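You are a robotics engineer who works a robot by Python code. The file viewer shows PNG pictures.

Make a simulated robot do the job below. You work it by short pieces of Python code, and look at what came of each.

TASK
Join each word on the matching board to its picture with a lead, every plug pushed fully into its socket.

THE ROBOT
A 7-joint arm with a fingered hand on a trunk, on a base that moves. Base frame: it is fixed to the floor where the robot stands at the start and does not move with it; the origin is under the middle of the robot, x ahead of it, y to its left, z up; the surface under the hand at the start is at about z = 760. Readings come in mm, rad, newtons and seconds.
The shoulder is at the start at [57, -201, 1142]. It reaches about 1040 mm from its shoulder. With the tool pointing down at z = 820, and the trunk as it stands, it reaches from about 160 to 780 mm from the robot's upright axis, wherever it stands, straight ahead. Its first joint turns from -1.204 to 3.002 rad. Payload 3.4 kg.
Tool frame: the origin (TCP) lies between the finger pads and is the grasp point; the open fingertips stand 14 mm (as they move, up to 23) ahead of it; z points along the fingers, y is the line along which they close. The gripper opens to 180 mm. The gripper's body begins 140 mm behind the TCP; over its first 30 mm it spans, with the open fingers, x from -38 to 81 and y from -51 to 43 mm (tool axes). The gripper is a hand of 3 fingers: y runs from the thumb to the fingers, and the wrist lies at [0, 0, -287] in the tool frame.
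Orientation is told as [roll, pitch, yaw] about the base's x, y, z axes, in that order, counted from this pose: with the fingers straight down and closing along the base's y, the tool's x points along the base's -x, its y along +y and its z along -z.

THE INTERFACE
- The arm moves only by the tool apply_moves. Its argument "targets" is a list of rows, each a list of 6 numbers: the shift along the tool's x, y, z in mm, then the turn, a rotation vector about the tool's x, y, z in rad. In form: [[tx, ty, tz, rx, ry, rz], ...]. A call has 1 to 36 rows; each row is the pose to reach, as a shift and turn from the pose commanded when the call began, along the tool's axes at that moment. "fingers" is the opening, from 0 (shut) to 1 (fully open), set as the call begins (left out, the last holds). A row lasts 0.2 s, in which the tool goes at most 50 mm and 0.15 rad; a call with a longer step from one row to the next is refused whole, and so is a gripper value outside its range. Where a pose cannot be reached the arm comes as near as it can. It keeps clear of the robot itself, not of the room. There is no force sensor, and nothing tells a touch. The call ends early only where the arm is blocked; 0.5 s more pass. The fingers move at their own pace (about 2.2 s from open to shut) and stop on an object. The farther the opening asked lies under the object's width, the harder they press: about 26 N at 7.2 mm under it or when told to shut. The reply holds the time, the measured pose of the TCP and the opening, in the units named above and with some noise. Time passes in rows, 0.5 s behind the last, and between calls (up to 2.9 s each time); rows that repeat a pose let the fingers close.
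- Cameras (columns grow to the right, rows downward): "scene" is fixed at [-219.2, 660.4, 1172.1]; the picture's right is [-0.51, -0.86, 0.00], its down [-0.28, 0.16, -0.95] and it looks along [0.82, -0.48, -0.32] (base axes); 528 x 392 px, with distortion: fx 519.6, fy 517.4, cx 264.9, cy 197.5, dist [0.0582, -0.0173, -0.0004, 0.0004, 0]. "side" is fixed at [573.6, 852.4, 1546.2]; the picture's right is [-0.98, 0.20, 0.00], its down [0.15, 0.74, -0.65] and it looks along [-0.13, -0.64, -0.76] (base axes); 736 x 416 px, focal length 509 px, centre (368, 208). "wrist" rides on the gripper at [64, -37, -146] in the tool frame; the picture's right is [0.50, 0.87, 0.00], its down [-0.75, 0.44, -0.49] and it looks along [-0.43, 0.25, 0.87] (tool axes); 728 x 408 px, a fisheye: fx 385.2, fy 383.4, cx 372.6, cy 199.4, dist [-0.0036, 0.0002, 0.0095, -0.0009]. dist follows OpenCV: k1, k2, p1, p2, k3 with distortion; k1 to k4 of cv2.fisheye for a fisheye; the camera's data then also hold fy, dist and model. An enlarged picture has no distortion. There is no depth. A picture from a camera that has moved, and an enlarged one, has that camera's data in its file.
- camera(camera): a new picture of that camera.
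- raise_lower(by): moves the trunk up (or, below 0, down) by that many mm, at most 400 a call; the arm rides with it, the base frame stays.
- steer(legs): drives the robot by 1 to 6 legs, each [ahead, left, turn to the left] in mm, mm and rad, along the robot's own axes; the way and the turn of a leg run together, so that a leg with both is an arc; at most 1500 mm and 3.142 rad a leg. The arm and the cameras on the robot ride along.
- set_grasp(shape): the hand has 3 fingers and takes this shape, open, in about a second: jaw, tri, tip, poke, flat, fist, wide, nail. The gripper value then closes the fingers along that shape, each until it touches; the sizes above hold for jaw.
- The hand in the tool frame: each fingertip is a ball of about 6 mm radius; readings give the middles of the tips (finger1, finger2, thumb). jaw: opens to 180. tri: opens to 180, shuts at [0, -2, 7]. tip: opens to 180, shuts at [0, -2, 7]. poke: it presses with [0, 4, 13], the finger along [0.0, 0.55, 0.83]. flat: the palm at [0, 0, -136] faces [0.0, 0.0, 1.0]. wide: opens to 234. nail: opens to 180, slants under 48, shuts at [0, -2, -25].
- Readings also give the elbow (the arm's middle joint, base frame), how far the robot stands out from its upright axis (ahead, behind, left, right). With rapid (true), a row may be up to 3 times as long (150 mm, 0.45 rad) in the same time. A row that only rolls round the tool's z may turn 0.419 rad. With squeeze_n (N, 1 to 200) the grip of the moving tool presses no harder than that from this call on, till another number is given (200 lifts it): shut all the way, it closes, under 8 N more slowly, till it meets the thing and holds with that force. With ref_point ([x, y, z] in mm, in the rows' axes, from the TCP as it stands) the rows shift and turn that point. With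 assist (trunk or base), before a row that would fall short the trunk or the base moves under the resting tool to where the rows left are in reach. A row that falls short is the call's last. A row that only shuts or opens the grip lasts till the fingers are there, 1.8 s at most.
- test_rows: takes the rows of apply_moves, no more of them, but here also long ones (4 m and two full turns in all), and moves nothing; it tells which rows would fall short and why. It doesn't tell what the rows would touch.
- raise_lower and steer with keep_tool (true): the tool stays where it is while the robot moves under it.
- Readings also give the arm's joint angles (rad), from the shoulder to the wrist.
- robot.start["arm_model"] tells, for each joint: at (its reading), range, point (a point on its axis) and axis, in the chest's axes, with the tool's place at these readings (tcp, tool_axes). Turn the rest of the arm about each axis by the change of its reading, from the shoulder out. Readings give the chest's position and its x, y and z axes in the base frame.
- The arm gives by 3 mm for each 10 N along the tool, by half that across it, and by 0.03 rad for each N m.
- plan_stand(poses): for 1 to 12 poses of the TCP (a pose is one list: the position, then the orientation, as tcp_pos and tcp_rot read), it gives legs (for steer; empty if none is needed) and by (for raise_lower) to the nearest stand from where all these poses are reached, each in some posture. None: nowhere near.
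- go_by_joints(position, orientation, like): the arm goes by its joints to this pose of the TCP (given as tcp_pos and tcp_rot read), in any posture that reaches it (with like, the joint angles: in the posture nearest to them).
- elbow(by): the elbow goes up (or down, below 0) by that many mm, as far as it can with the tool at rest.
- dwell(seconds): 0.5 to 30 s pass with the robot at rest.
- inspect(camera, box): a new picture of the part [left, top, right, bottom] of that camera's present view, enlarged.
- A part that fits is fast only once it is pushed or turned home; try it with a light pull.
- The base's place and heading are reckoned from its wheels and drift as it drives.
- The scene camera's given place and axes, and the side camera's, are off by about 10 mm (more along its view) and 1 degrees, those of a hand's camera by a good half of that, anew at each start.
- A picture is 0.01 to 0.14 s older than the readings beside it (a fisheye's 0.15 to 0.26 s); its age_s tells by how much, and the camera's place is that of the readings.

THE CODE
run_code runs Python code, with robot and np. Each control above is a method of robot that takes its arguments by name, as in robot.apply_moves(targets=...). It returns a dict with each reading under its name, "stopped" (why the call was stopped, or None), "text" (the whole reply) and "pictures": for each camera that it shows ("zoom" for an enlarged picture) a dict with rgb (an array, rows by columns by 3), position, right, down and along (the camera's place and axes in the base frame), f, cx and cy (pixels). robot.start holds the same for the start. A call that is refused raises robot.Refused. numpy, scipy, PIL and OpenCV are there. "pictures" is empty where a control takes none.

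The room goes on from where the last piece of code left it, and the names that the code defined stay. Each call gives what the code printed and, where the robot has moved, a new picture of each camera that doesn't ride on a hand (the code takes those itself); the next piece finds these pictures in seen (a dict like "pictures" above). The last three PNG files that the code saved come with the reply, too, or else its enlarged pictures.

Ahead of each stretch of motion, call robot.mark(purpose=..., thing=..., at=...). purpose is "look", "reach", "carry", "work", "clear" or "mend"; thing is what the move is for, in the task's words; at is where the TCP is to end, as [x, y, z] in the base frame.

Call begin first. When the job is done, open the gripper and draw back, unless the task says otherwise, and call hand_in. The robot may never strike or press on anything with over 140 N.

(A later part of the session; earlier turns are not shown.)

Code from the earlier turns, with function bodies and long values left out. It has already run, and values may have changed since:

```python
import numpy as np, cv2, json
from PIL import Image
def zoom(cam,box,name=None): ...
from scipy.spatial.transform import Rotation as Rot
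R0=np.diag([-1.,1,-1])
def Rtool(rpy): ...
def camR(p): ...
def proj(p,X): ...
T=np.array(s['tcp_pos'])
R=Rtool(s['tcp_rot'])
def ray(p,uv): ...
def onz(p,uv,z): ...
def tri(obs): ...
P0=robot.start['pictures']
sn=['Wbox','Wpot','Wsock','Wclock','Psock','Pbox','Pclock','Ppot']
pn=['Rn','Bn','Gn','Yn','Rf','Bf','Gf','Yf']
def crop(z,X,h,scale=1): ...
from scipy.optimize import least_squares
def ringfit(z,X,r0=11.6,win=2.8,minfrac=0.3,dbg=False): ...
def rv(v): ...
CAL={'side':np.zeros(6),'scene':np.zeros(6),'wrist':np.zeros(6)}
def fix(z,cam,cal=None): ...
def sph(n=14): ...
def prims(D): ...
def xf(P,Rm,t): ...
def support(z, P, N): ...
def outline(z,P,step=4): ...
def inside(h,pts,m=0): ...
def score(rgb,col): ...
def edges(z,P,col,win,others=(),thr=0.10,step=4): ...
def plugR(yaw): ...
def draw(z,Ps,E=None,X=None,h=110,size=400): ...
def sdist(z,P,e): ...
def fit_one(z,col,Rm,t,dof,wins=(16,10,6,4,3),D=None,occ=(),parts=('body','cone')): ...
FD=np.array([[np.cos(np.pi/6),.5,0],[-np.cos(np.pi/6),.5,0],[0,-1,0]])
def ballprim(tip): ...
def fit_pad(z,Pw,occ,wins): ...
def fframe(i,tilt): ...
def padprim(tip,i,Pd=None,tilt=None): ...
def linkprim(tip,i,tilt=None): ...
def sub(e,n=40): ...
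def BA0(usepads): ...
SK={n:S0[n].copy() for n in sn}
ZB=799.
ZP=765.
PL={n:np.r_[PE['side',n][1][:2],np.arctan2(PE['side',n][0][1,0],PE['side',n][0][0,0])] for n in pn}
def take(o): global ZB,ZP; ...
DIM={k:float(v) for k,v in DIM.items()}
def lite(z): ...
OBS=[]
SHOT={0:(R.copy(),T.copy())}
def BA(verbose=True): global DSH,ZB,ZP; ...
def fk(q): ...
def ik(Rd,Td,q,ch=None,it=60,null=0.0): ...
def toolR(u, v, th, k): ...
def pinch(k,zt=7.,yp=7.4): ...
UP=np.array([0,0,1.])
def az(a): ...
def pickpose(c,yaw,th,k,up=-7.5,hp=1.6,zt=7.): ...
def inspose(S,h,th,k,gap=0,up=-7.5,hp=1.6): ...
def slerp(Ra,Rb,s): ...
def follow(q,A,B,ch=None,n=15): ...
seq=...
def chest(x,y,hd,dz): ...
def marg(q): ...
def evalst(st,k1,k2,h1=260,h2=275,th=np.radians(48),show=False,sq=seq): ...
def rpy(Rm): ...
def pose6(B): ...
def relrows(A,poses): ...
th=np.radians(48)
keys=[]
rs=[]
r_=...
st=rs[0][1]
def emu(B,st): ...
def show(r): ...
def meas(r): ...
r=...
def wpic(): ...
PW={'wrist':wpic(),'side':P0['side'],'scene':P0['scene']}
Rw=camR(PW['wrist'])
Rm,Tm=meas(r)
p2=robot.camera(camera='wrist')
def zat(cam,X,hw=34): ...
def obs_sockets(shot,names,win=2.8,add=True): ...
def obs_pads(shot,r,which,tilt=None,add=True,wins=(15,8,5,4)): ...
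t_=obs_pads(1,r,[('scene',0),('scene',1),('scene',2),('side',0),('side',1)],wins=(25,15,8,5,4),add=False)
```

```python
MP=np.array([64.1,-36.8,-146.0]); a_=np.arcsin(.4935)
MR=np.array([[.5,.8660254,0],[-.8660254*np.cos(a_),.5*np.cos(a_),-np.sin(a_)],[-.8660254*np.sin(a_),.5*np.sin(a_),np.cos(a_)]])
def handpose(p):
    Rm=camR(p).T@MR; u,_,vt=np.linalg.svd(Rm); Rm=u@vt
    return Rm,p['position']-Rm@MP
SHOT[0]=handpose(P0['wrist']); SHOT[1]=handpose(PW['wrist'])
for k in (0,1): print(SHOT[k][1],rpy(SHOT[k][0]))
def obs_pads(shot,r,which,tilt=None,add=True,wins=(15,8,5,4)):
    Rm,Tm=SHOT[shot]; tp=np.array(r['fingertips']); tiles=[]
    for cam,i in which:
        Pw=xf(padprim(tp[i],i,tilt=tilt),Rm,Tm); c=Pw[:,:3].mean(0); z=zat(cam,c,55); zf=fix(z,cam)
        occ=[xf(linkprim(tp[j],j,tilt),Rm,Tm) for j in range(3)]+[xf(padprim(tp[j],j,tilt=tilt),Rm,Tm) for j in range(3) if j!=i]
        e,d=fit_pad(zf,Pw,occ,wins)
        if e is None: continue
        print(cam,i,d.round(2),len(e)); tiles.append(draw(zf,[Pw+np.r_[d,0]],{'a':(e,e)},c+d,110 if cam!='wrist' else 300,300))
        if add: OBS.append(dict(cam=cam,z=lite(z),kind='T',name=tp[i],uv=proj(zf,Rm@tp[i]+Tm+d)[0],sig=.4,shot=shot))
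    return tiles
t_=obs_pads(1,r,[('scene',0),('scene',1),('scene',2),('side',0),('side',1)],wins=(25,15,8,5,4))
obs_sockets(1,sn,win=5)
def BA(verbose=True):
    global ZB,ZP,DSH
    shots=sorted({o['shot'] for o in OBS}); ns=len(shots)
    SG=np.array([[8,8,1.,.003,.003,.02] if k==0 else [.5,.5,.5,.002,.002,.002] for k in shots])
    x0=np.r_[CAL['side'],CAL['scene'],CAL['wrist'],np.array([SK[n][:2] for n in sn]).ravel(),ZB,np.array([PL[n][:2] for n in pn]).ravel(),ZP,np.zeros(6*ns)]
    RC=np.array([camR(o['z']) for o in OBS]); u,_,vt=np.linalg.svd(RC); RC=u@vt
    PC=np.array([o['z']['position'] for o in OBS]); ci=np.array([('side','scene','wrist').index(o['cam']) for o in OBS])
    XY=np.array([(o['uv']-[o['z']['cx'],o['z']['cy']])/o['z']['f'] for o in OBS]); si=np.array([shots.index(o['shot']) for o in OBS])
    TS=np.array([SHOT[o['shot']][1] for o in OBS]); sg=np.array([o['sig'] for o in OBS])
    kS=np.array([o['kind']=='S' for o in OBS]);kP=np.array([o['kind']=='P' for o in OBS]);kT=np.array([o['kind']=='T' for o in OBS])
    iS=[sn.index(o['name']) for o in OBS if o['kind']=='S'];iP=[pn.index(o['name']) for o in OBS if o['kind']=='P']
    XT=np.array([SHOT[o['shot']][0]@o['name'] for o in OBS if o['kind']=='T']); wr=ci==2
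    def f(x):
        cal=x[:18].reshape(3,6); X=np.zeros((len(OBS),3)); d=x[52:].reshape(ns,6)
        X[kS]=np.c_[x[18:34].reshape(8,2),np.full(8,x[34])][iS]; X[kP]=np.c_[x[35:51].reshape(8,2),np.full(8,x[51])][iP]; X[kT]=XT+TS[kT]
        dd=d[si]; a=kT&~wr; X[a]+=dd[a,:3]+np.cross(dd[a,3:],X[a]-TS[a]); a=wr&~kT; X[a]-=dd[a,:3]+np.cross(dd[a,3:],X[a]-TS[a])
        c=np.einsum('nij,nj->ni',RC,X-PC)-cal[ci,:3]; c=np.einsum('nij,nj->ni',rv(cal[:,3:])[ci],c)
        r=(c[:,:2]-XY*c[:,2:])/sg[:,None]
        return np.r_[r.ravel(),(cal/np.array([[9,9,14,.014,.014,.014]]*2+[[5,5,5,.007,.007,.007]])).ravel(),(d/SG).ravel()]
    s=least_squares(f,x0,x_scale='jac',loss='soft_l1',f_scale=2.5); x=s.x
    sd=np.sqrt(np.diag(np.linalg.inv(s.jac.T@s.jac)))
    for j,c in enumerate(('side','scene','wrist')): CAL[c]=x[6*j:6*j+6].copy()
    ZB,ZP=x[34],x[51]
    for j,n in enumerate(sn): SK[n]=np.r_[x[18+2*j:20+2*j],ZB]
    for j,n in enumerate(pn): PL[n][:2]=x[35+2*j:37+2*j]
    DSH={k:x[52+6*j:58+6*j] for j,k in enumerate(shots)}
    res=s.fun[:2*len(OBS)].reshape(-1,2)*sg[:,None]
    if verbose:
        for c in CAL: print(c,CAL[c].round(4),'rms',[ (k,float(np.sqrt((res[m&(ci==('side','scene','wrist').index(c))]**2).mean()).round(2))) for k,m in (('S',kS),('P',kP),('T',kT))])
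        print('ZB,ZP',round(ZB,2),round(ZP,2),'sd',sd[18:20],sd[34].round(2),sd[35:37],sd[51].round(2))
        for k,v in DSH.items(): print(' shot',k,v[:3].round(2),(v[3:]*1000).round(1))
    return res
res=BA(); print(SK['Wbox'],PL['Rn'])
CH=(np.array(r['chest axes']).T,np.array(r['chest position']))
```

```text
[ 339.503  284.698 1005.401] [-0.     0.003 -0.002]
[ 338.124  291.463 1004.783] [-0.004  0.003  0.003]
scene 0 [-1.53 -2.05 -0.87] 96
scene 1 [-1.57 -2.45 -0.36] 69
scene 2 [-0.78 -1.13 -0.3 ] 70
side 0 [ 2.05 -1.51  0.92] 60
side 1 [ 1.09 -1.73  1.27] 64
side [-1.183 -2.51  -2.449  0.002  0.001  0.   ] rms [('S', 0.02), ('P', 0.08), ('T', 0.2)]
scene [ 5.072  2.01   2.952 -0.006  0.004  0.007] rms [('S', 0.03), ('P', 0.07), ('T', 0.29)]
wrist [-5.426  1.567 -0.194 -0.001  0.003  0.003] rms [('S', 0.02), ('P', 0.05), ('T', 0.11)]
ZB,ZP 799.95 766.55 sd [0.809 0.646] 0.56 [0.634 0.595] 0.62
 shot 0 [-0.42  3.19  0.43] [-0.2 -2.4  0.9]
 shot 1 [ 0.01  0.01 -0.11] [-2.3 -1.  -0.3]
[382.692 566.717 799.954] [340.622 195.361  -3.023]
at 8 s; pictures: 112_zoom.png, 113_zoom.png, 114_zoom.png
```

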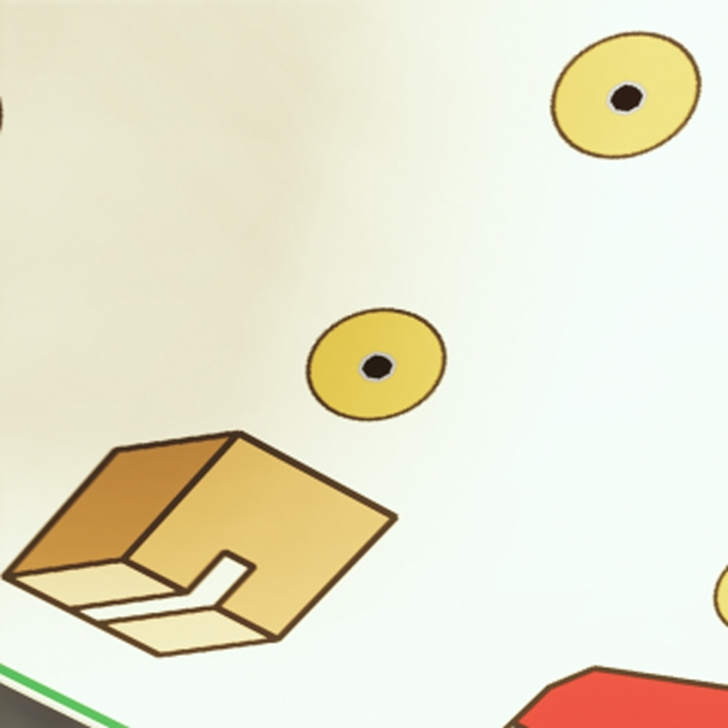

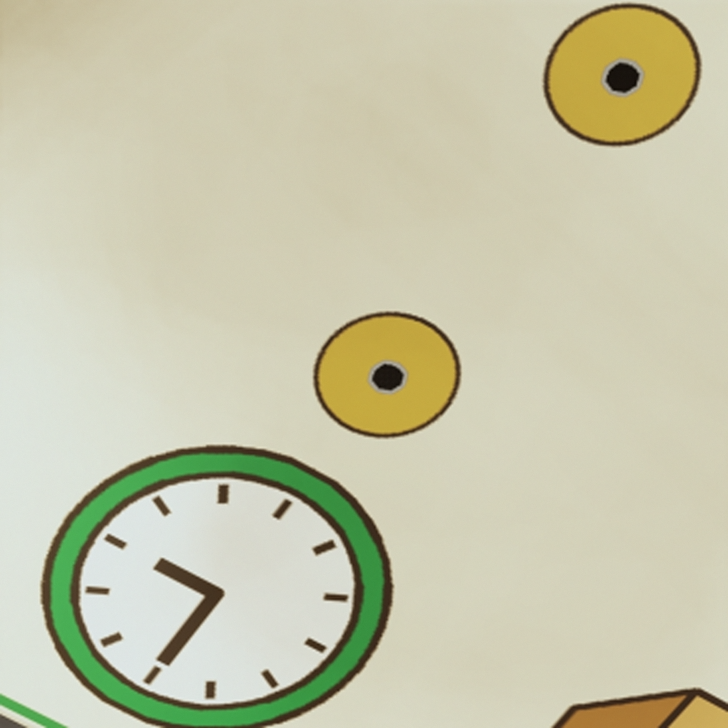

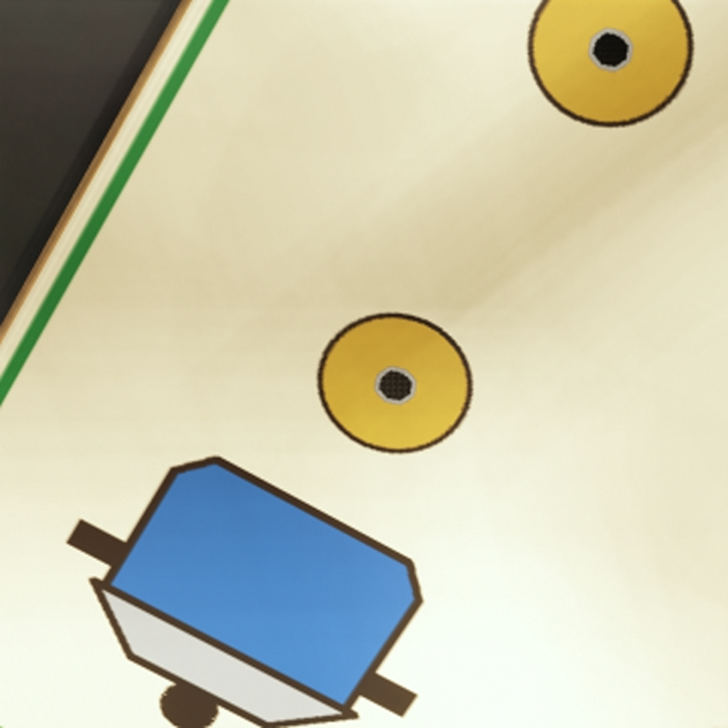

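```python
from scipy.interpolate import CubicSpline
from scipy.spatial.transform import RotationSpline
def path(way,v=42.,w=.135,nmin=3,ramp=.22):
    way=list(way); seg=[max(np.linalg.norm(b[1]-a[1])/v,np.linalg.norm(Rot.from_matrix(b[0]@a[0].T).as_rotvec())/w,.3) for a,b in zip(way,way[1:])]
    t=np.r_[0,np.cumsum(seg)]; ss=np.linspace(0,t[-1],400)
    from scipy.interpolate import PchipInterpolator
    P=PchipInterpolator(t,np.array([a[1] for a in way]))(ss)
    Rs=RotationSpline(t,Rot.from_matrix(np.array([a[0] for a in way])))(ss) if len(way)>2 else Rot.from_matrix(np.array([slerp(way[0][0],way[1][0],s/t[-1]) for s in ss]))
    ds=np.maximum(np.linalg.norm(np.diff(P,axis=0),axis=1)/v,(Rs[1:]*Rs[:-1].inv()).magnitude()/w)+1e-6; c=np.r_[0,np.cumsum(ds)]
    n=max(nmin,int(np.ceil(c[-1]+2.5))); x=np.linspace(0,1,1001); rr=min(.5,2.5/n)
    sp=np.minimum(1,np.minimum(x,1-x)/rr); u=np.cumsum(sp); u/=u[-1]
    idx=np.interp(np.interp(np.arange(1,n+1)/n,x,u)*c[-1],c,np.arange(400)); out=[]
    for f_ in idx:
        i=min(int(f_),398); a=f_-i; out.append((slerp(Rs[i].as_matrix(),Rs[i+1].as_matrix(),a),P[i]*(1-a)+P[i+1]*a))
    out[-1]=way[-1]; return out
LAST=r
def now():
    global PW
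    PW['wrist']=wpic(); return handpose(PW['wrist'])
def go(way,fingers=None,A=None,hold=0,test=False,**kw):
    global LAST
    pk={k:kw.pop(k) for k in ('v','w','nmin') if k in kw}
    A=A or now(); ps=path([A]+list(way),**pk); ps+=[ps[-1]]*hold; rows=relrows(A,ps)
    assert len(rows)<=36,len(rows)
    tx=robot.test_rows(targets=rows)['text']
    if test or not tx.startswith('every row'):
        print('NOT MOVED',len(rows),tx); return ps
    if fingers is not None: kw['fingers']=fingers/180
    LAST=robot.apply_moves(targets=rows,**kw); show(LAST)
    B=now(); print('rows',len(rows),'off aim',(B[1]-ps[-1][1]).round(2),(Rot.from_matrix(B[0]@ps[-1][0].T).as_rotvec()*1000).round(1)); return ps
TH=np.radians(48)
G=pickpose(np.r_[PL['Rn'][:2],ZP],PL['Rn'][2],TH,2); pre=(G[0],G[1]+[0,0,30]-8*az(PL['Rn'][2]))
print(G[1],rpy(G[0]))
robot.mark(purpose='reach',thing="red lead's near plug",at=pre[1].round().tolist())
ps=go([pre],fingers=26)
Image.fromarray(PW['wrist']['rgb']).save('w.png')
```

```text
[348.318 196.279 778.336] [-0.838  0.    -1.452]
{'stopped': None, 'time': 12.0, 'tcp_pos': [355.2, 199.1, 810.4], 'tcp_rot': [-0.834, -0.001, -1.447], 'grip_width': 25.7, 'fingertips': [[16.9, 10.1, 6.7], [-15.9, 9.1, 7.1], [0.6, -18.6, 6.8]], 'joint angles': [1.527, 0.414, -2.131, 1.52, 2.309, -1.412, 0.913], 'elbow': [420.4, -14.9, 1241.9], 'robot x, y, heading': [-27.5, 232.7, 0.2], 'chest position': [-13.7, 229.0, 1282.5]}
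rows 15 off aim [-2.61  1.55  0.7 ] [ 1.7 -4.   1.9]
at 12 s; pictures: scene, side, w.png
```

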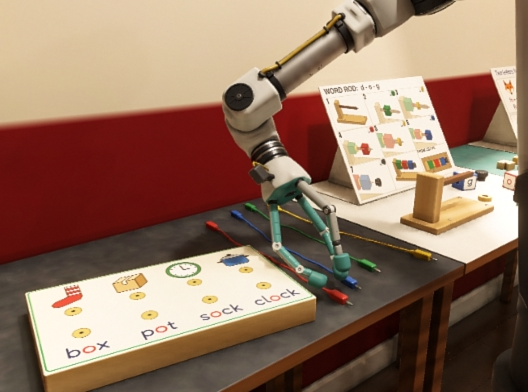

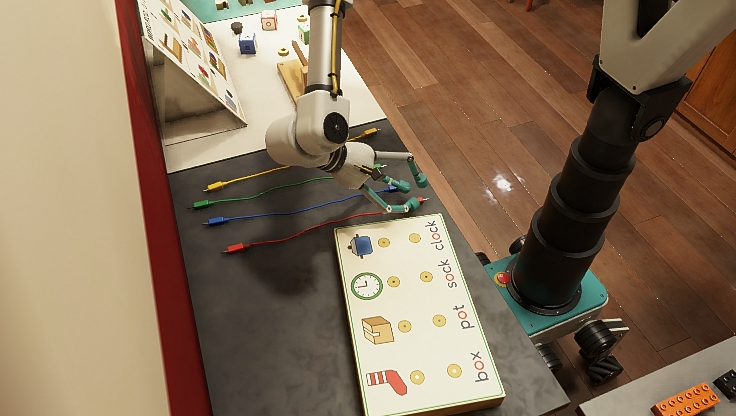

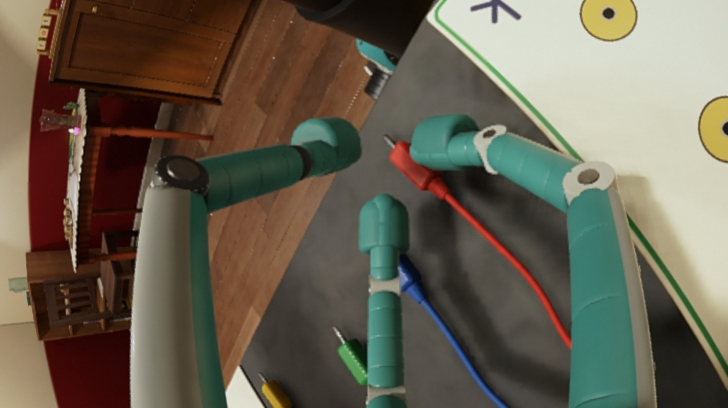

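```python
SHOT[2]=now(); Rm,Tm=SHOT[2]; print(SHOT[2][1],rpy(Rm),LAST['tcp_pos'],LAST['tcp_rot'])
za=zoom('scene',[250,170,400,310],'a.png'); zb=zoom('side',[340,130,460,235],'b.png'); zc=zoom('wrist',[280,80,500,300],'c.png')
print(obs_sockets(2,['Wclock','Ppot','Wsock'],add=False))
```

```text
[353.65  198.781 809.035] [-0.834  0.001 -1.45 ] [355.2, 199.1, 810.4] [-0.834, -0.001, -1.447]
{'Wclock': array([-1.8 , -0.38])}
at 12 s; pictures: a.png, b.png, c.png
```

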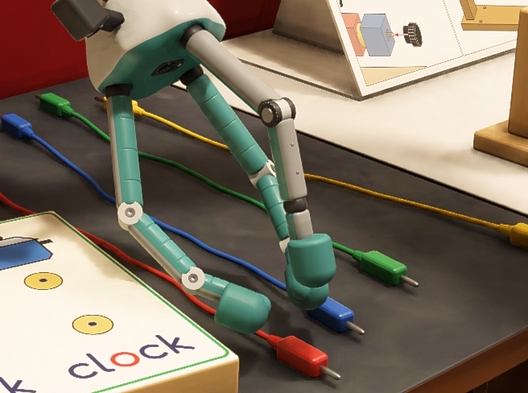

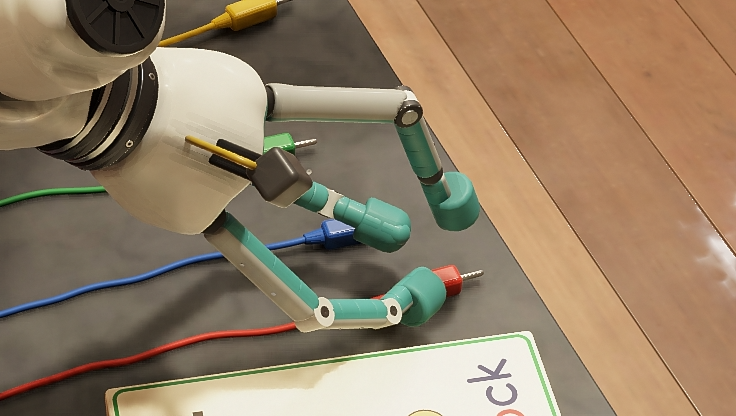

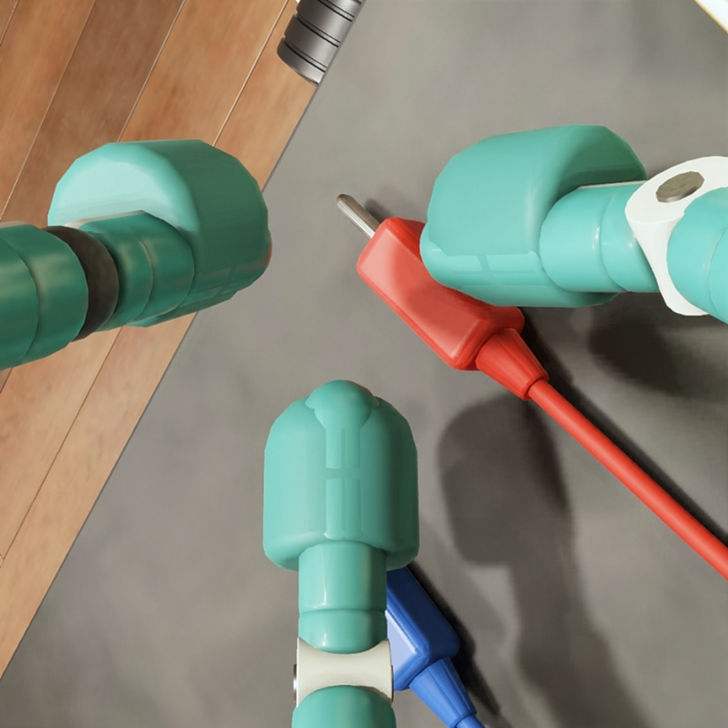

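```python
zaf,zbf,zcf=fix(za,'scene'),fix(zb,'side'),fix(zc,'wrist')
for nm,i,ob in (('f1 mid',0,[(zaf,(130,212)),(zbf,(323,313))]),('f1 dist',0,[(zaf,(194,279)),(zbf,(395,311)),(zcf,(680,186))]),('th mid',2,[(zaf,(277,110)),(zbf,(409,114))])):
    X=Rm.T@(tri(ob)-Tm); print(nm,X.round(1),'radial',(X@FD[i]).round(1))
tp=np.array(LAST['fingertips'])
def padfit_all(zs,Rm,Tm,tp,tilt,idx,wins=(20,12,6,4)):
    x=np.r_[np.zeros(6),tilt]
    def mk(x,i,fn=padprim,cam=None):
        Rr,Tt=(Rm,Tm) if cam=='wrist' else (rv(x[3:6])@Rm,Tm+x[:3])
        return xf(fn(tp[i],i,tilt=x[6]),Rr,Tt)
    for win in wins:
        E=[]
        for cam,z in zs:
            for i in idx[cam]:
                occ=[mk(x,j,linkprim,cam) for j in range(3)]+[mk(x,j,padprim,cam) for j in range(3) if j!=i]
                e,n=edges(z,mk(x,i,padprim,cam),'T',win*(2 if cam=='wrist' else 1),occ,thr=.06); E.append((cam,z,i,sub(e,50)))
        s=least_squares(lambda x:np.r_[np.concatenate([sdist(z,mk(x,i,padprim,cam),e)/(2 if cam=='wrist' else 1) for cam,z,i,e in E if len(e)]),x[3:6]/.002],x,loss='soft_l1',x_scale=[1,1,1,.01,.01,.01,.05]); x=s.x
    tiles=[draw(z,[mk(x,i,padprim,cam) for i in range(3)],{j:(e,e) for j,(c,_,i,e) in enumerate(E) if c==cam},Tm,380 if cam=='wrist' else 200,530) for cam,z in zs]
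    return x,tiles
zs=[('scene',fix(zat('scene',Tm+[0,0,-8]),'scene')),('side',fix(zat('side',Tm),'side')),('wrist',zcf)]
x,tiles=padfit_all(zs,Rm,Tm,tp,.55,dict(scene=(0,2),side=(0,1,2),wrist=(0,1,2))); print(x)
Image.fromarray(np.hstack(tiles)).save('a.png')
```

```text
f1 mid [ 55.3  24.7 -71.8] radial 60.3
f1 dist [ 43.   16.9 -21.7] radial 45.7
th mid [  4.2 -63.4 -72.4] radial 63.4
[ 1.281  0.73   0.721 -0.012  0.033  0.026  0.707]
at 12 s; pictures: a.png
```

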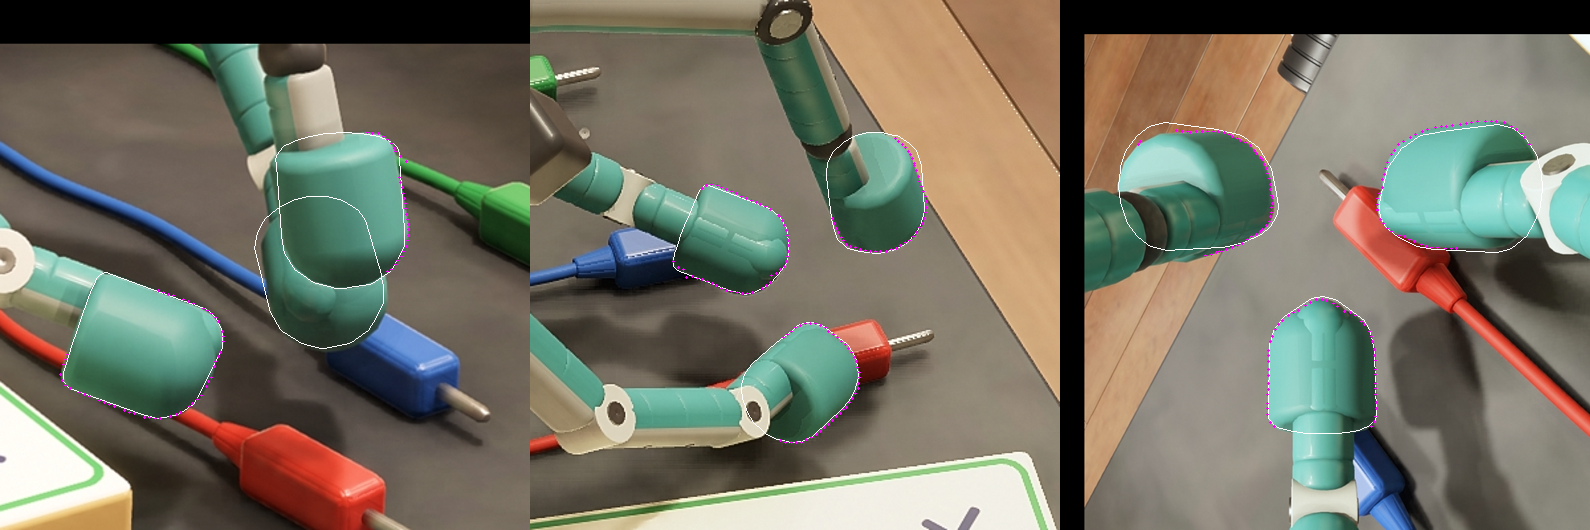

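```python
SHOT[2]=now()
obs_sockets(2,['Wclock'])
# plugs seen by the wrist camera from here
def obs_plug(shot,n,add=True,occ=()):
    X=np.r_[PL[n][:2],ZP]; z=zat('wrist',X,55); zf=fix(z,'wrist')
    Rp,t,E,res=fit_one(zf,n[0],plugR(PL[n][2]),X,[0,1,5],wins=(25,15,8,6,6),parts=('body','cone','pin'),occ=occ)
    print(n,(t-X).round(2),round(res,2))
    if add: OBS.append(dict(cam='wrist',z=lite(z),kind='P',name=n,uv=proj(zf,t)[0],sig=.25,shot=shot))
    return draw(zf,[xf(v,Rp,t) for v in prims(DIM).values()],E,t,300,400)
def handocc(Rm,Tm,tp,tilt): return [xf(f_(tp[j],j,tilt=tilt),Rm,Tm) for j in range(3) for f_ in (padprim,linkprim)]
oc=handocc(Rm,Tm,tp,.73)
tl=[obs_plug(2,n,occ=oc) for n in ('Rn','Gn')]
t2=obs_pads(2,LAST,[('scene',0),('side',0),('side',1),('side',2),('wrist',0),('wrist',1)],tilt=.73)
Image.fromarray(np.hstack(tl)).save('a.png'); Image.fromarray(np.hstack(t2)).save('b.png')
res=BA()
zbf=fix(zb,'side'); print('board edge',onz(zbf,[(106,392),(533,331),(558,415)],ZB).round(1))
```

```text
Rn [-1.63 -0.33  0.  ] 1.3
Gn [-1.97 -0.24  0.  ] 0.68
scene 0 [0.44 0.56 0.29] 64
side 0 [ 0.17  0.37 -0.34] 43
side 1 [ 1.37 -0.26 -0.02] 53
side 2 [ 1.52 -1.06  0.64] 43
wrist 0 [-0.57  0.26  0.15] 239
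wrist 1 [ 0.51 -0.52  0.04] 245
side [-1.393 -2.686 -1.509  0.002 -0.    -0.001] rms [('S', 0.03), ('P', 0.09), ('T', 0.52)]
scene [ 4.498  2.214  2.89  -0.006  0.003  0.007] rms [('S', 0.03), ('P', 0.08), ('T', 0.29)]
wrist [-5.101  1.764 -0.302 -0.002  0.004  0.002] rms [('S', 0.02), ('P', 0.06), ('T', 0.34)]
ZB,ZP 800.03 766.65 sd [0.736 0.532] 0.4 [0.464 0.417] 0.44
 shot 0 [-1.03  3.01  0.24] [ 0.2 -2.7  0.4]
 shot 1 [-0.57 -0.14 -0.21] [-2.1 -1.1 -0.8]
 shot 2 [0.57 0.14 0.15] [ 0.   0.2 -0.2]
board edge [[518.6 257.2 800. ]
 [309.4 261.6 800. ]
 [313.  313.5 800. ]]
at 12 s; pictures: a.png, b.png
```

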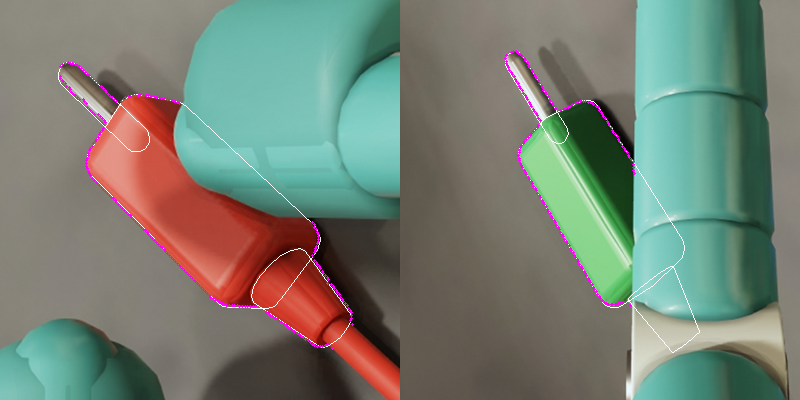

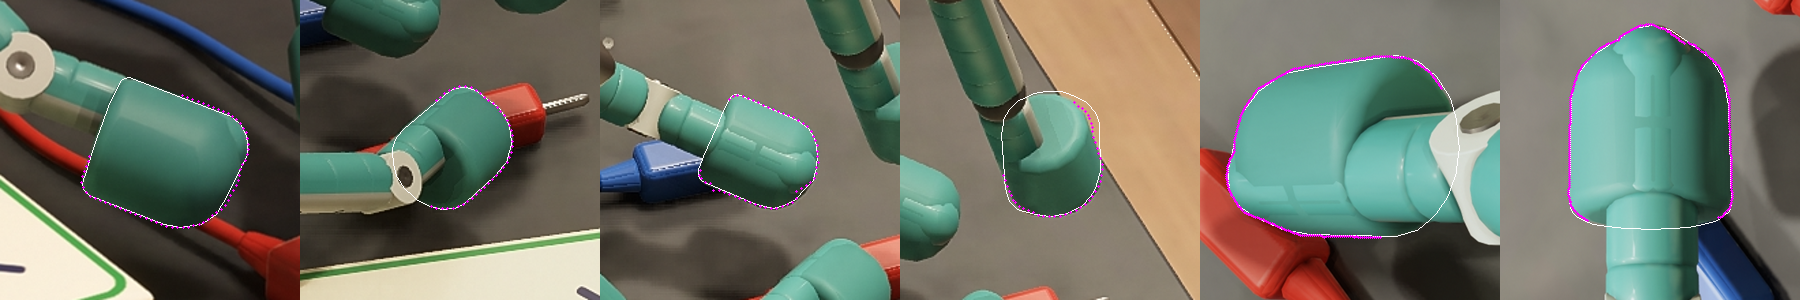

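```python
OBS=[o for o in OBS if not(o['shot']==2 and o['kind']=='T' and np.allclose(o['name'],tp[2]))]
res=BA(False); Rm,Tm=SHOT[2]; Tm=Tm+DSH[2][:3]
zaf,zbf,zcf=fix(za,'scene'),fix(zb,'side'),fix(zc,'wrist')
zs=[('scene',fix(zat('scene',Tm+[0,0,-8]),'scene')),('side',fix(zat('side',Tm),'side')),('wrist',zcf)]
for i,cams,t0_ in ((0,('scene','side','wrist'),.73),(1,('side','wrist'),.73),(2,('scene','side','wrist'),.5)):
    x,tiles=padfit_all([z for z in zs if z[0] in cams],Rm,Tm,tp,t0_,{c:(i,) for c in cams}); print(i,x)
Image.fromarray(np.hstack(tiles)).save('a.png')
for nm,i,ob in (('th dist',2,[(zaf,(296,205)),(zbf,(432,177)),(zcf,(78,278))]),('th base',2,[(zaf,(192,38)),(zbf,(270,102))]),('f1 base',0,[(zaf,(122,92)),(zbf,(216,228))]),('f2 dist',1,[(zbf,(331,203)),(zcf,(343,670))]),('cam',2,[(zaf,(78,20)),(zbf,(281,177))])):
    X=Rm.T@(tri(ob)-Tm); print(nm,X.round(1),'radial',(X@FD[i]).round(1))
```

```text
0 [-1.094  0.51   0.484  0.001 -0.001 -0.001  0.74 ]
1 [-1.421 -4.034 -4.027  0.     0.     0.     0.7  ]
2 [-0.764 -0.32   1.152 -0.     0.001 -0.     0.535]
th dist [  1.3 -37.4 -25.9] radial 37.4
th base [   4.1  -37.  -138.7] radial 37.0
f1 base [  30.1   14.9 -137.6] radial 33.5
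f2 dist [-33.6  18.7 -25.1] radial 38.4
cam [  69.5  -38.8 -164.6] radial 38.8
at 12 s; pictures: a.png
```

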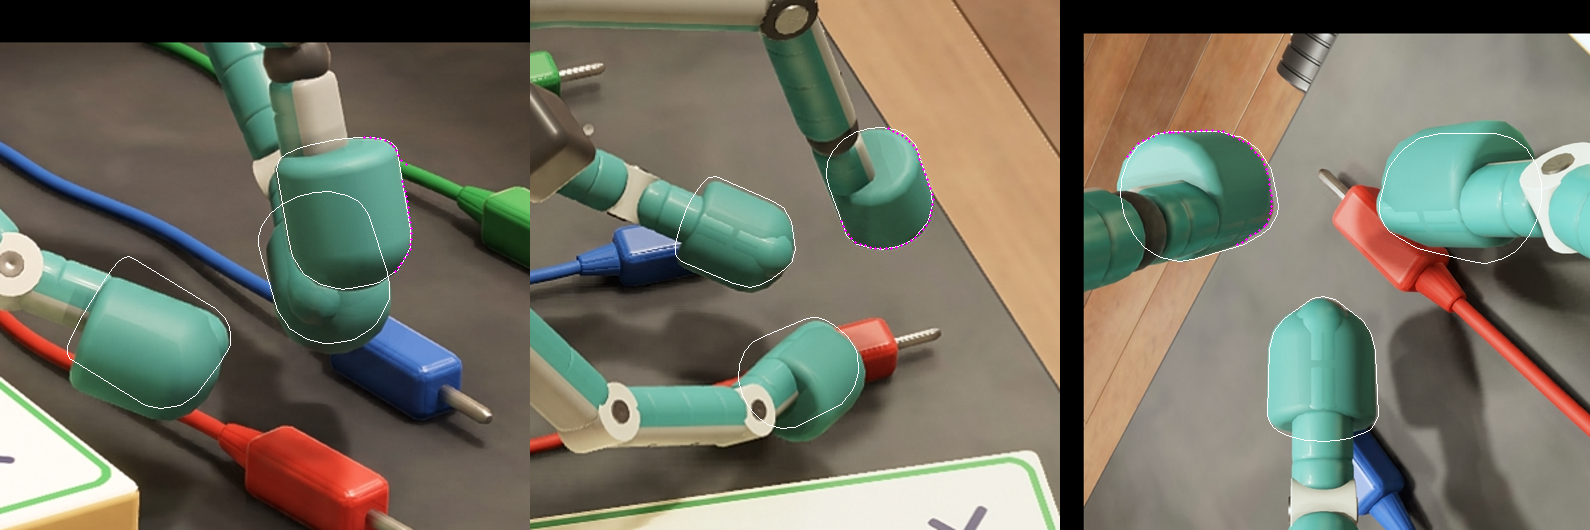

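```python
def tiltof(i,r): return (.74 if i<2 else .535)+(19-r)*(.0105 if i<2 else .008)
def handspheres(rs):
    o=[]
    for i,r in enumerate(rs):
        t=tiltof(i,r); ch=[(r,6.9,6.5),(r+38.5*np.sin(t),6.9-38.5*np.cos(t),8.),((61 if i<2 else 63.4)-(19-r)*.4,-72,10),(35,-138,11)]
        for j,(a,b) in enumerate(zip(ch,ch[1:])):
            for s in np.linspace(0,1,9):
                rr,zz,rad=np.array(a)*(1-s)+np.array(b)*s
                if 0<s<1: rad=(6.5,7.5,8.5)[j]
                o.append([*(rr*FD[i]+[0,0,zz]),rad])
    o+=[[0,0,-160,48],[0,0,-215,42],[0,0,-287,55],[68,-39,-160,24]]
    return np.array(o)
bx=SK['Psock']-SK['Wbox']; bx/=np.linalg.norm(bx); by=np.cross(UP,bx); BR=np.c_[bx,by,UP]
B0=np.array([309.4,261.6,0])+[-.5,0,0]; BL=np.array([210,350.])
def dboard(P):
    q=(P[:,:3]-B0)@BR; d=np.c_[np.maximum(np.maximum(-q[:,0],q[:,0]-BL[0]),0),np.maximum(np.maximum(-q[:,1],q[:,1]-BL[1]),0),np.maximum(q[:,2]-ZB,0)]
    return np.linalg.norm(d,axis=1)-P[:,3]
print(PL['Rn'])
for thd in (42,45,48,52):
    for dy in (0,3,6,9):
        for rl in (0,3):
            u=az(PL['Rn'][2]-np.radians(dy)); v=rv(-u*np.radians(rl))@UP
            Rg=toolR(u,v,np.radians(thd),2); Tg=np.r_[PL['Rn'][:2],ZP]-8*az(PL['Rn'][2])+1.6*UP-Rg@pinch(2)
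            H=[xf(handspheres(rs),Rg,Tg) for rs in ((19,19,19),(15,15,11))]
            print(thd,dy,rl,[dboard(h).min().round(1) for h in H],(H[0][[0,27],2]-766.5).round(1),end=' | ')
    print()
```

```text
[339.757 195.293  -3.023]
42 0 0 [np.float64(0.1), np.float64(1.9)] [0.5 0.5] | 42 0 3 [np.float64(3.1), np.float64(4.8)] [ 1.3 -0.4] | 42 3 0 [np.float64(2.6), np.float64(3.8)] [0.5 0.5] | 42 3 3 [np.float64(5.5), np.float64(7.2)] [ 1.3 -0.4] | 42 6 0 [np.float64(4.4), np.float64(5.7)] [0.5 0.5] | 42 6 3 [np.float64(8.0), np.float64(9.3)] [ 1.3 -0.4] | 42 9 0 [np.float64(6.9), np.float64(8.3)] [0.5 0.5] | 42 9 3 [np.float64(10.4), np.float64(11.8)] [ 1.3 -0.4] | 
45 0 0 [np.float64(-2.1), np.float64(-1.1)] [0.4 0.4] | 45 0 3 [np.float64(1.1), np.float64(2.1)] [ 1.3 -0.5] | 45 3 0 [np.float64(-0.7), np.float64(0.6)] [0.4 0.4] | 45 3 3 [np.float64(2.7), np.float64(4.0)] [ 1.3 -0.5] | 45 6 0 [np.float64(1.6), np.float64(3.1)] [0.4 0.4] | 45 6 3 [np.float64(5.0), np.float64(6.4)] [ 1.3 -0.5] | 45 9 0 [np.float64(4.6), np.float64(6.1)] [0.4 0.4] | 45 9 3 [np.float64(7.9), np.float64(9.3)] [ 1.3 -0.5] | 
48 0 0 [np.float64(-5.9), np.float64(-4.7)] [0.3 0.3] | 48 0 3 [np.float64(-2.6), np.float64(-1.4)] [ 1.2 -0.5] | 48 3 0 [np.float64(-3.7), np.float64(-2.2)] [0.3 0.3] | 48 3 3 [np.float64(-0.5), np.float64(0.9)] [ 1.2 -0.5] | 48 6 0 [np.float64(-0.6), np.float64(1.0)] [0.3 0.3] | 48 6 3 [np.float64(2.4), np.float64(3.9)] [ 1.2 -0.5] | 48 9 0 [np.float64(3.0), np.float64(4.5)] [0.3 0.3] | 48 9 3 [np.float64(5.8), np.float64(7.3)] [ 1.2 -0.5] | 
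52 0 0 [np.float64(-9.0), np.float64(-7.5)] [0.2 0.2] | 52 0 3 [np.float64(-7.0), np.float64(-5.4)] [ 1.1 -0.6] | 52 3 0 [np.float64(-5.3), np.float64(-3.9)] [0.2 0.2] | 52 3 3 [np.float64(-3.5), np.float64(-2.0)] [ 1.1 -0.6] | 52 6 0 [np.float64(-1.5), np.float64(-0.1)] [0.2 0.2] | 52 6 3 [np.float64(0.3), np.float64(1.8)] [ 1.1 -0.6] | 52 9 0 [np.float64(2.5), np.float64(3.8)] [0.2 0.2] | 52 9 3 [np.float64(4.2), np.float64(5.7)] [ 1.1 -0.6] |
at 12 s; pictures: none, as the robot has not moved
```

```python
for k in range(2):
    r=robot.dwell(seconds=.5); B=now(); print(r['time'],r['tcp_pos'],r['tcp_rot'],B[1].round(2),rpy(B[0]).round(4),r['fingertips'])
def grasp(c,yaw,thd,dyaw=0,roll=0,side=0,up=-8,hp=1.8):
    u=az(yaw+np.radians(dyaw)); v=rv(-u*np.radians(roll))@UP; Rg=toolR(u,v,np.radians(thd),2)
    return Rg,np.array(c)+up*az(yaw)+hp*UP+side*Rg[:,0]-Rg@pinch(2)
G=grasp(np.r_[PL['Rn'][:2],ZP],PL['Rn'][2],43,-3,1,-1.5)
print(G[1],G[0][:,0],dboard(xf(handspheres((19,19,19)),*G)).min())
```

```text
12.5 [355.3, 199.1, 810.5] [-0.834, 0.001, -1.447] [353.74 198.83 809.11] [-0.834  0.002 -1.45 ] [[16.9, 10.1, 6.7], [-15.9, 9.1, 7.1], [0.6, -18.6, 6.8]]
13.0 [355.3, 199.1, 810.5] [-0.834, 0.001, -1.447] [353.73 198.75 809.11] [-0.834  0.002 -1.45 ] [[16.9, 10.1, 6.7], [-15.9, 9.1, 7.1], [0.6, -18.6, 6.8]]
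[347.176 194.525 778.645] [-0.066  0.998  0.017] 3.551922997108404
at 13 s; pictures: scene, side
```

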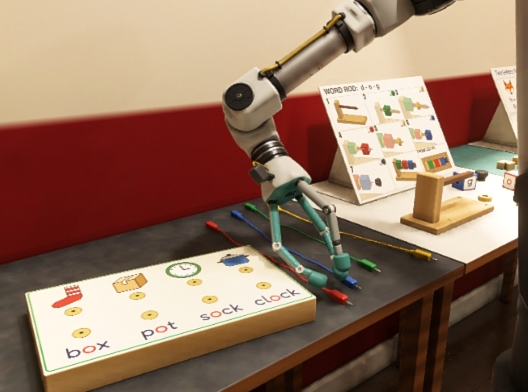

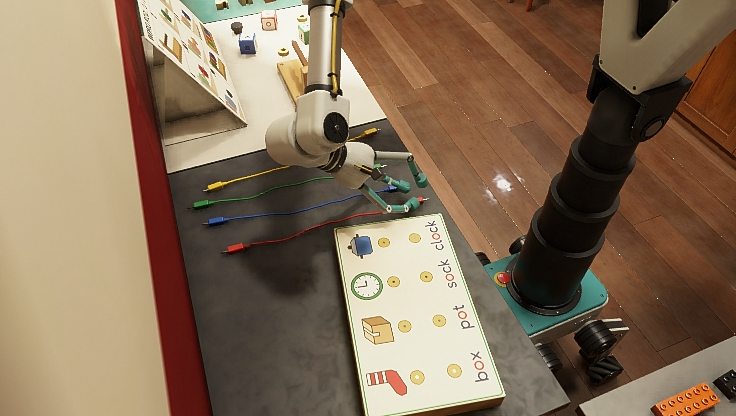

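```python
Gc=(G[0],G[1]-DSH[2][:3])
robot.mark(purpose='reach',thing="red lead's near plug",at=G[1].round().tolist())
ps=go([Gc],v=10,w=.03)
B=now(); Tm=B[1]; tpw=np.array(LAST['fingertips'])@B[0].T+B[1]; print(tpw)
za=zat('scene',np.r_[PL['Rn'][:2],ZP+5]); zb=zat('side',np.r_[PL['Rn'][:2],ZP]+[20,0,0]); zc=zoom('wrist',[300,110,470,280])
Image.fromarray(za['rgb']).save('a.png');Image.fromarray(zb['rgb']).save('b.png');Image.fromarray(zc['rgb']).save('c.png')
```

```text
{'stopped': None, 'time': 14.7, 'tcp_pos': [348.2, 194.8, 779.9], 'tcp_rot': [-0.748, 0.013, -1.505], 'grip_width': 25.7, 'fingertips': [[16.9, 10.1, 6.7], [-17.0, 8.8, 6.5], [0.6, -18.6, 6.8]], 'joint angles': [1.532, 0.461, -2.18, 1.614, 2.246, -1.25, 0.962], 'elbow': [420.7, -33.4, 1243.8], 'robot x, y, heading': [-27.5, 232.7, 0.2], 'chest position': [-12.8, 228.7, 1281.2]}
rows 6 off aim [ 0.14 -0.75  1.09] [-0.4 -1.2 -3. ]
[[348.512 210.826 768.169]
 [349.848 176.93  768.624]
 [328.527 192.894 787.364]]
at 15 s; pictures: scene, side, a.png, b.png, c.png
```

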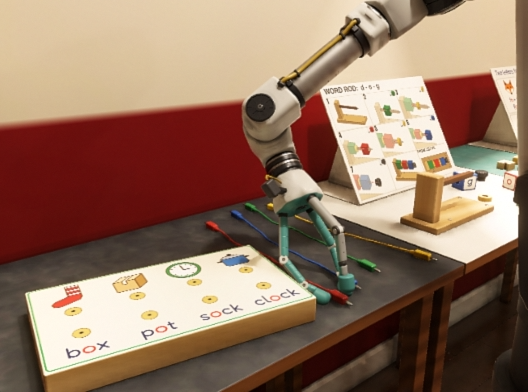

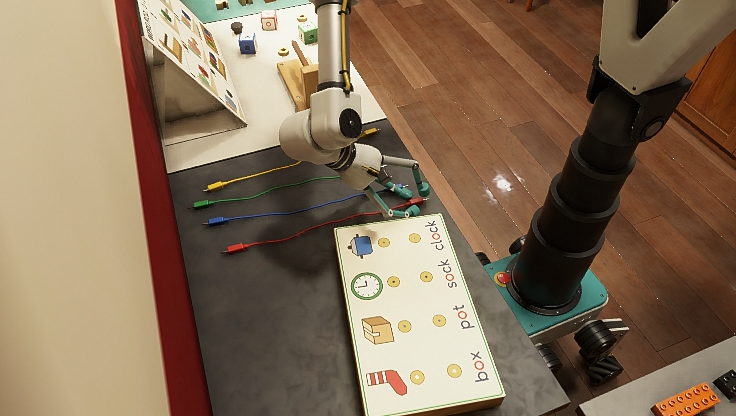

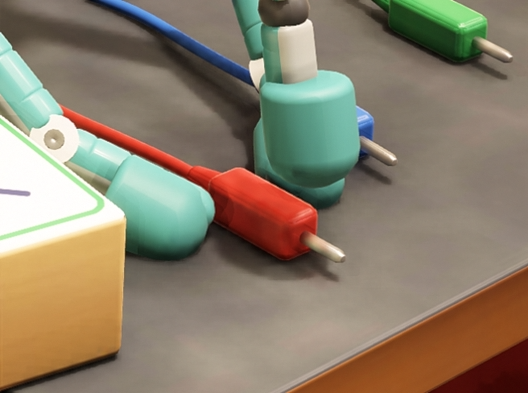

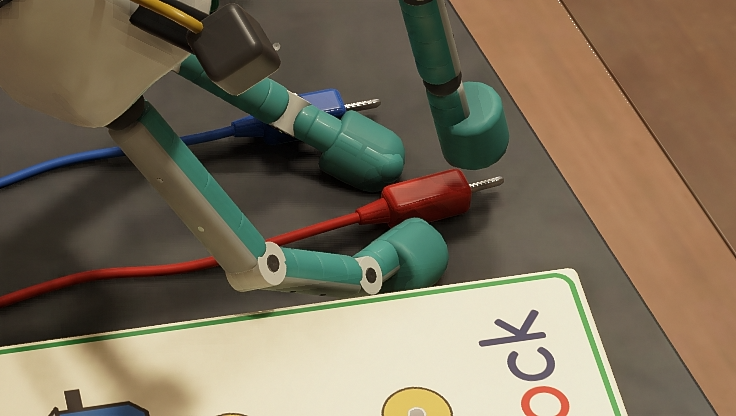

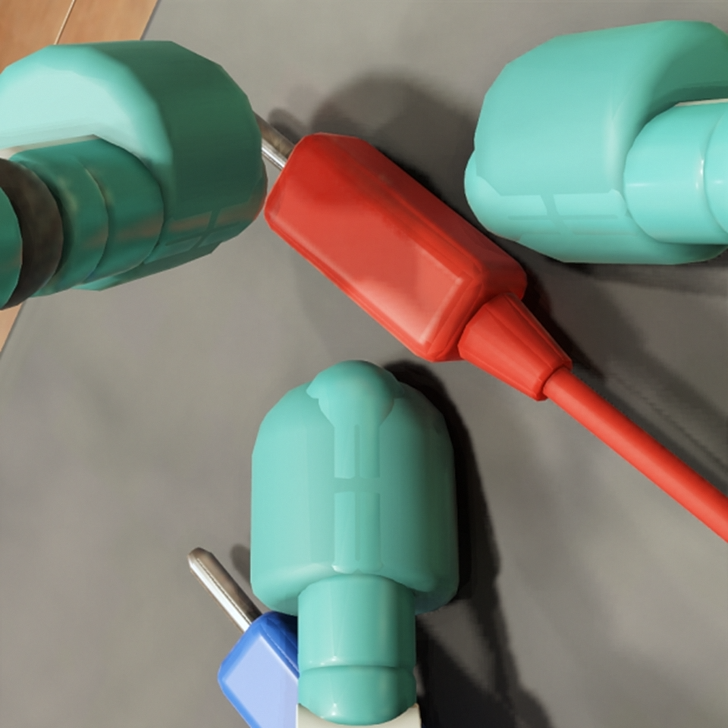

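```python
def nudge(d,n=2,fingers=None,rot=None,hold=0,**kw):
    global LAST
    A=now(); d=np.array(d,float); rot=np.zeros(3) if rot is None else np.array(rot)
    rows=[[*map(float,A[0].T@d*s),*map(float,A[0].T@rot*s)] for s in np.arange(1,n+1)/n]; rows+=[rows[-1]]*hold
    if fingers is not None: kw['fingers']=fingers/180
    LAST=robot.apply_moves(targets=rows,**kw); B=now()
    print(LAST['stopped'],LAST['time'],'moved',(B[1]-A[1]).round(2),(Rot.from_matrix(B[0]@A[0].T).as_rotvec()*1000).round(1),'asked',d.round(2),'grip',LAST['grip_width'],LAST['fingertips'])
    return B
B=nudge([0,.6,-2.0],n=1,fingers=21)
B=nudge([0,0,0],n=1,fingers=0)
print(np.array(LAST['fingertips'])@B[0].T+B[1])
za=zat('scene',np.r_[PL['Rn'][:2],ZP+5]); zb=zat('side',np.r_[PL['Rn'][:2],ZP]+[20,0,0]); zc=zoom('wrist',[300,110,470,280])
Image.fromarray(za['rgb']).save('a.png');Image.fromarray(zb['rgb']).save('b.png');Image.fromarray(zc['rgb']).save('c.png')
```

```text
None 15.5 moved [ 1.14 -0.33 -3.05] [ 0.5  1.2 -0. ] asked [ 0.   0.6 -2. ] grip 20.3 [[13.0, 7.5, 7.4], [-12.4, 6.2, 6.5], [-0.1, -14.0, 5.6]]
None 17.2 moved [ 0.38 -1.32  3.13] [-2.8  5.  -0.8] asked [0. 0. 0.] grip 9.8 [[9.2, 2.9, 7.1], [-9.5, 3.0, 7.1], [0.1, -2.0, 3.2]]
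[[344.96  201.056 772.725]
 [346.2   182.4   772.373]
 [344.644 191.826 778.785]]
at 17 s; pictures: scene, side, a.png, b.png, c.png
```

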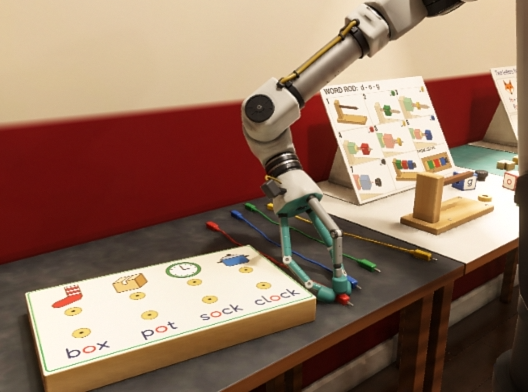

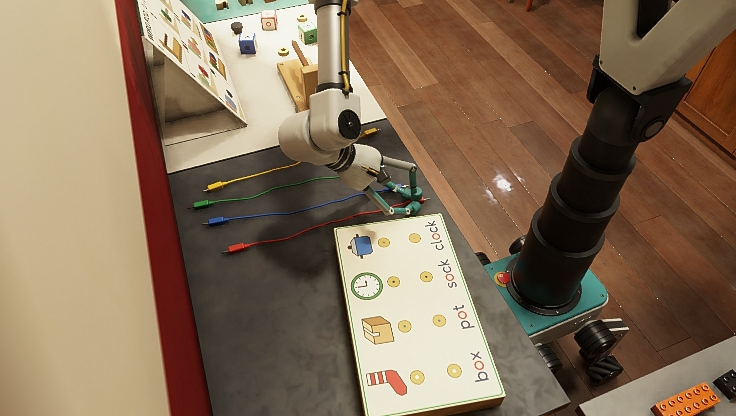

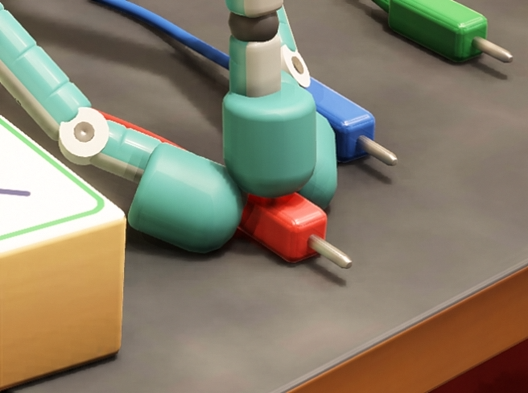

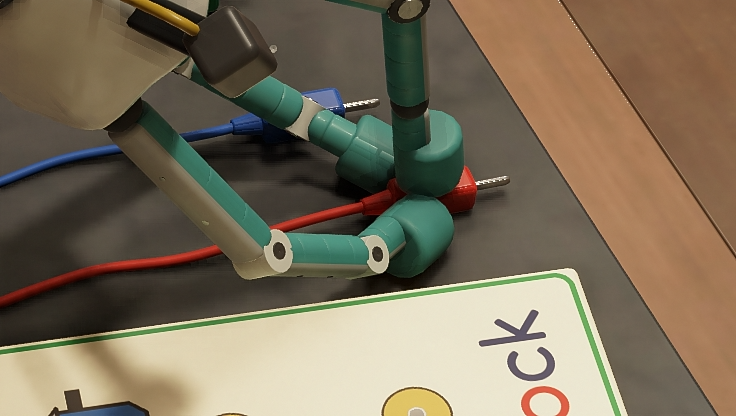

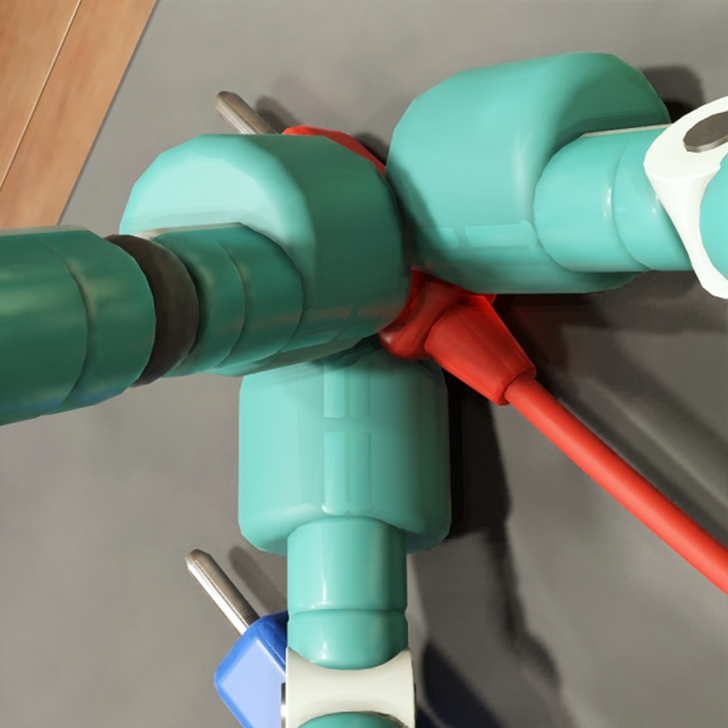

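```python
Rm,Tm=now(); tp=np.array(LAST['fingertips'])
zs=[('scene',fix(za,'scene')),('side',fix(zb,'side')),('wrist',fix(zc,'wrist'))]
TL=[.85,.85,.7]
def occl(Rm,Tm,tp,TL): return [xf(f_(tp[j],j,tilt=TL[j]),Rm,Tm) for j in range(3) for f_ in (padprim,linkprim)]
def fitplug(zs,col,Rp,t,occ,wins=(12,8,5,4,3),prior=(3,.15),dof=None,parts=('body','cone','pin'),occmode=None):
    pr=prims(DIM); x=np.zeros(6)
    for it,win in enumerate(wins):
        Rn,tn=rv(x[3:])@Rp,t+x[:3]; Pw={k:xf(v,Rn,tn) for k,v in pr.items()}; E=[]
        for cam,z in zs:
            sc=z['f']/((tn-z['position'])@z['along'])/4.2
            for k in parts:
                if k=='pin' and it<1: continue
                dk=np.linalg.norm(Pw[k][:,:3].mean(0)-z['position'])
                e,n=edges(z,Pw[k],col if k!='pin' else 'M',(win if k!='pin' else min(win,5))*sc,[Pw[j] for j in Pw if j!=k]+(occ[cam] if isinstance(occ,dict) else list(occ)),step=2.5*sc)
                if len(e): E.append((cam,z,k,e,sc))
        def f(y): return np.r_[np.concatenate([sdist(z,xf(pr[k],rv(y[3:])@Rp,t+y[:3]),e)/sc for cam,z,k,e,sc in E]),y[:3]/prior[0],y[3:]/prior[1]]
        s=least_squares(f,x,loss='soft_l1',x_scale=[1,1,1,.03,.03,.03],max_nfev=15); x=s.x
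    Rn,tn=rv(x[3:])@Rp,t+x[:3]
    tiles=[draw(z,[xf(v,Rn,tn) for v in pr.values()],{j:(e,e) for j,(c,_,k,e,_) in enumerate(E) if c==cam},tn+3*Rn[:,0],int(32*z['f']/((tn-z['position'])@z['along'])),500) for cam,z in zs]
    return Rn,tn,tiles,np.median(np.abs(s.fun)),{(c,k):len(e) for c,_,k,e,_ in E}
Rp,t,tiles,res,cnt=fitplug(zs,'R',plugR(PL['Rn'][2]),np.r_[PL['Rn'][:2],ZP]+[-2,-2,0],occl(Rm,Tm,tp,TL))
print(t,Rp,res,cnt); print('tips in plug frame',(tp@Rm.T+Tm-t)@Rp)
Image.fromarray(np.hstack(tiles)).save('a.png')
tl=[draw(z,[xf(padprim(tp[j],j,tilt=TL[j]),Rm,Tm) for j in range(3)],None,Tm,int(42*z['f']/((Tm-z['position'])@z['along'])),500) for cam,z in zs]
Image.fromarray(np.hstack(tl)).save('b.png')
```

```text
[337.585 191.969 765.41 ] [[-0.995 -0.048  0.083]
 [ 0.048 -0.999  0.001]
 [ 0.083  0.005  0.997]] 0.9247233498640466 {('scene', 'body'): 49, ('scene', 'pin'): 22, ('side', 'body'): 30, ('side', 'cone'): 18, ('side', 'pin'): 44, ('wrist', 'body'): 1, ('wrist', 'cone'): 35, ('wrist', 'pin'): 16}
tips in plug frame [[-6.294 -9.394  7.913]
 [-8.462  9.178  7.643]
 [-5.924 -0.127 13.915]]
at 17 s; pictures: a.png, b.png
```

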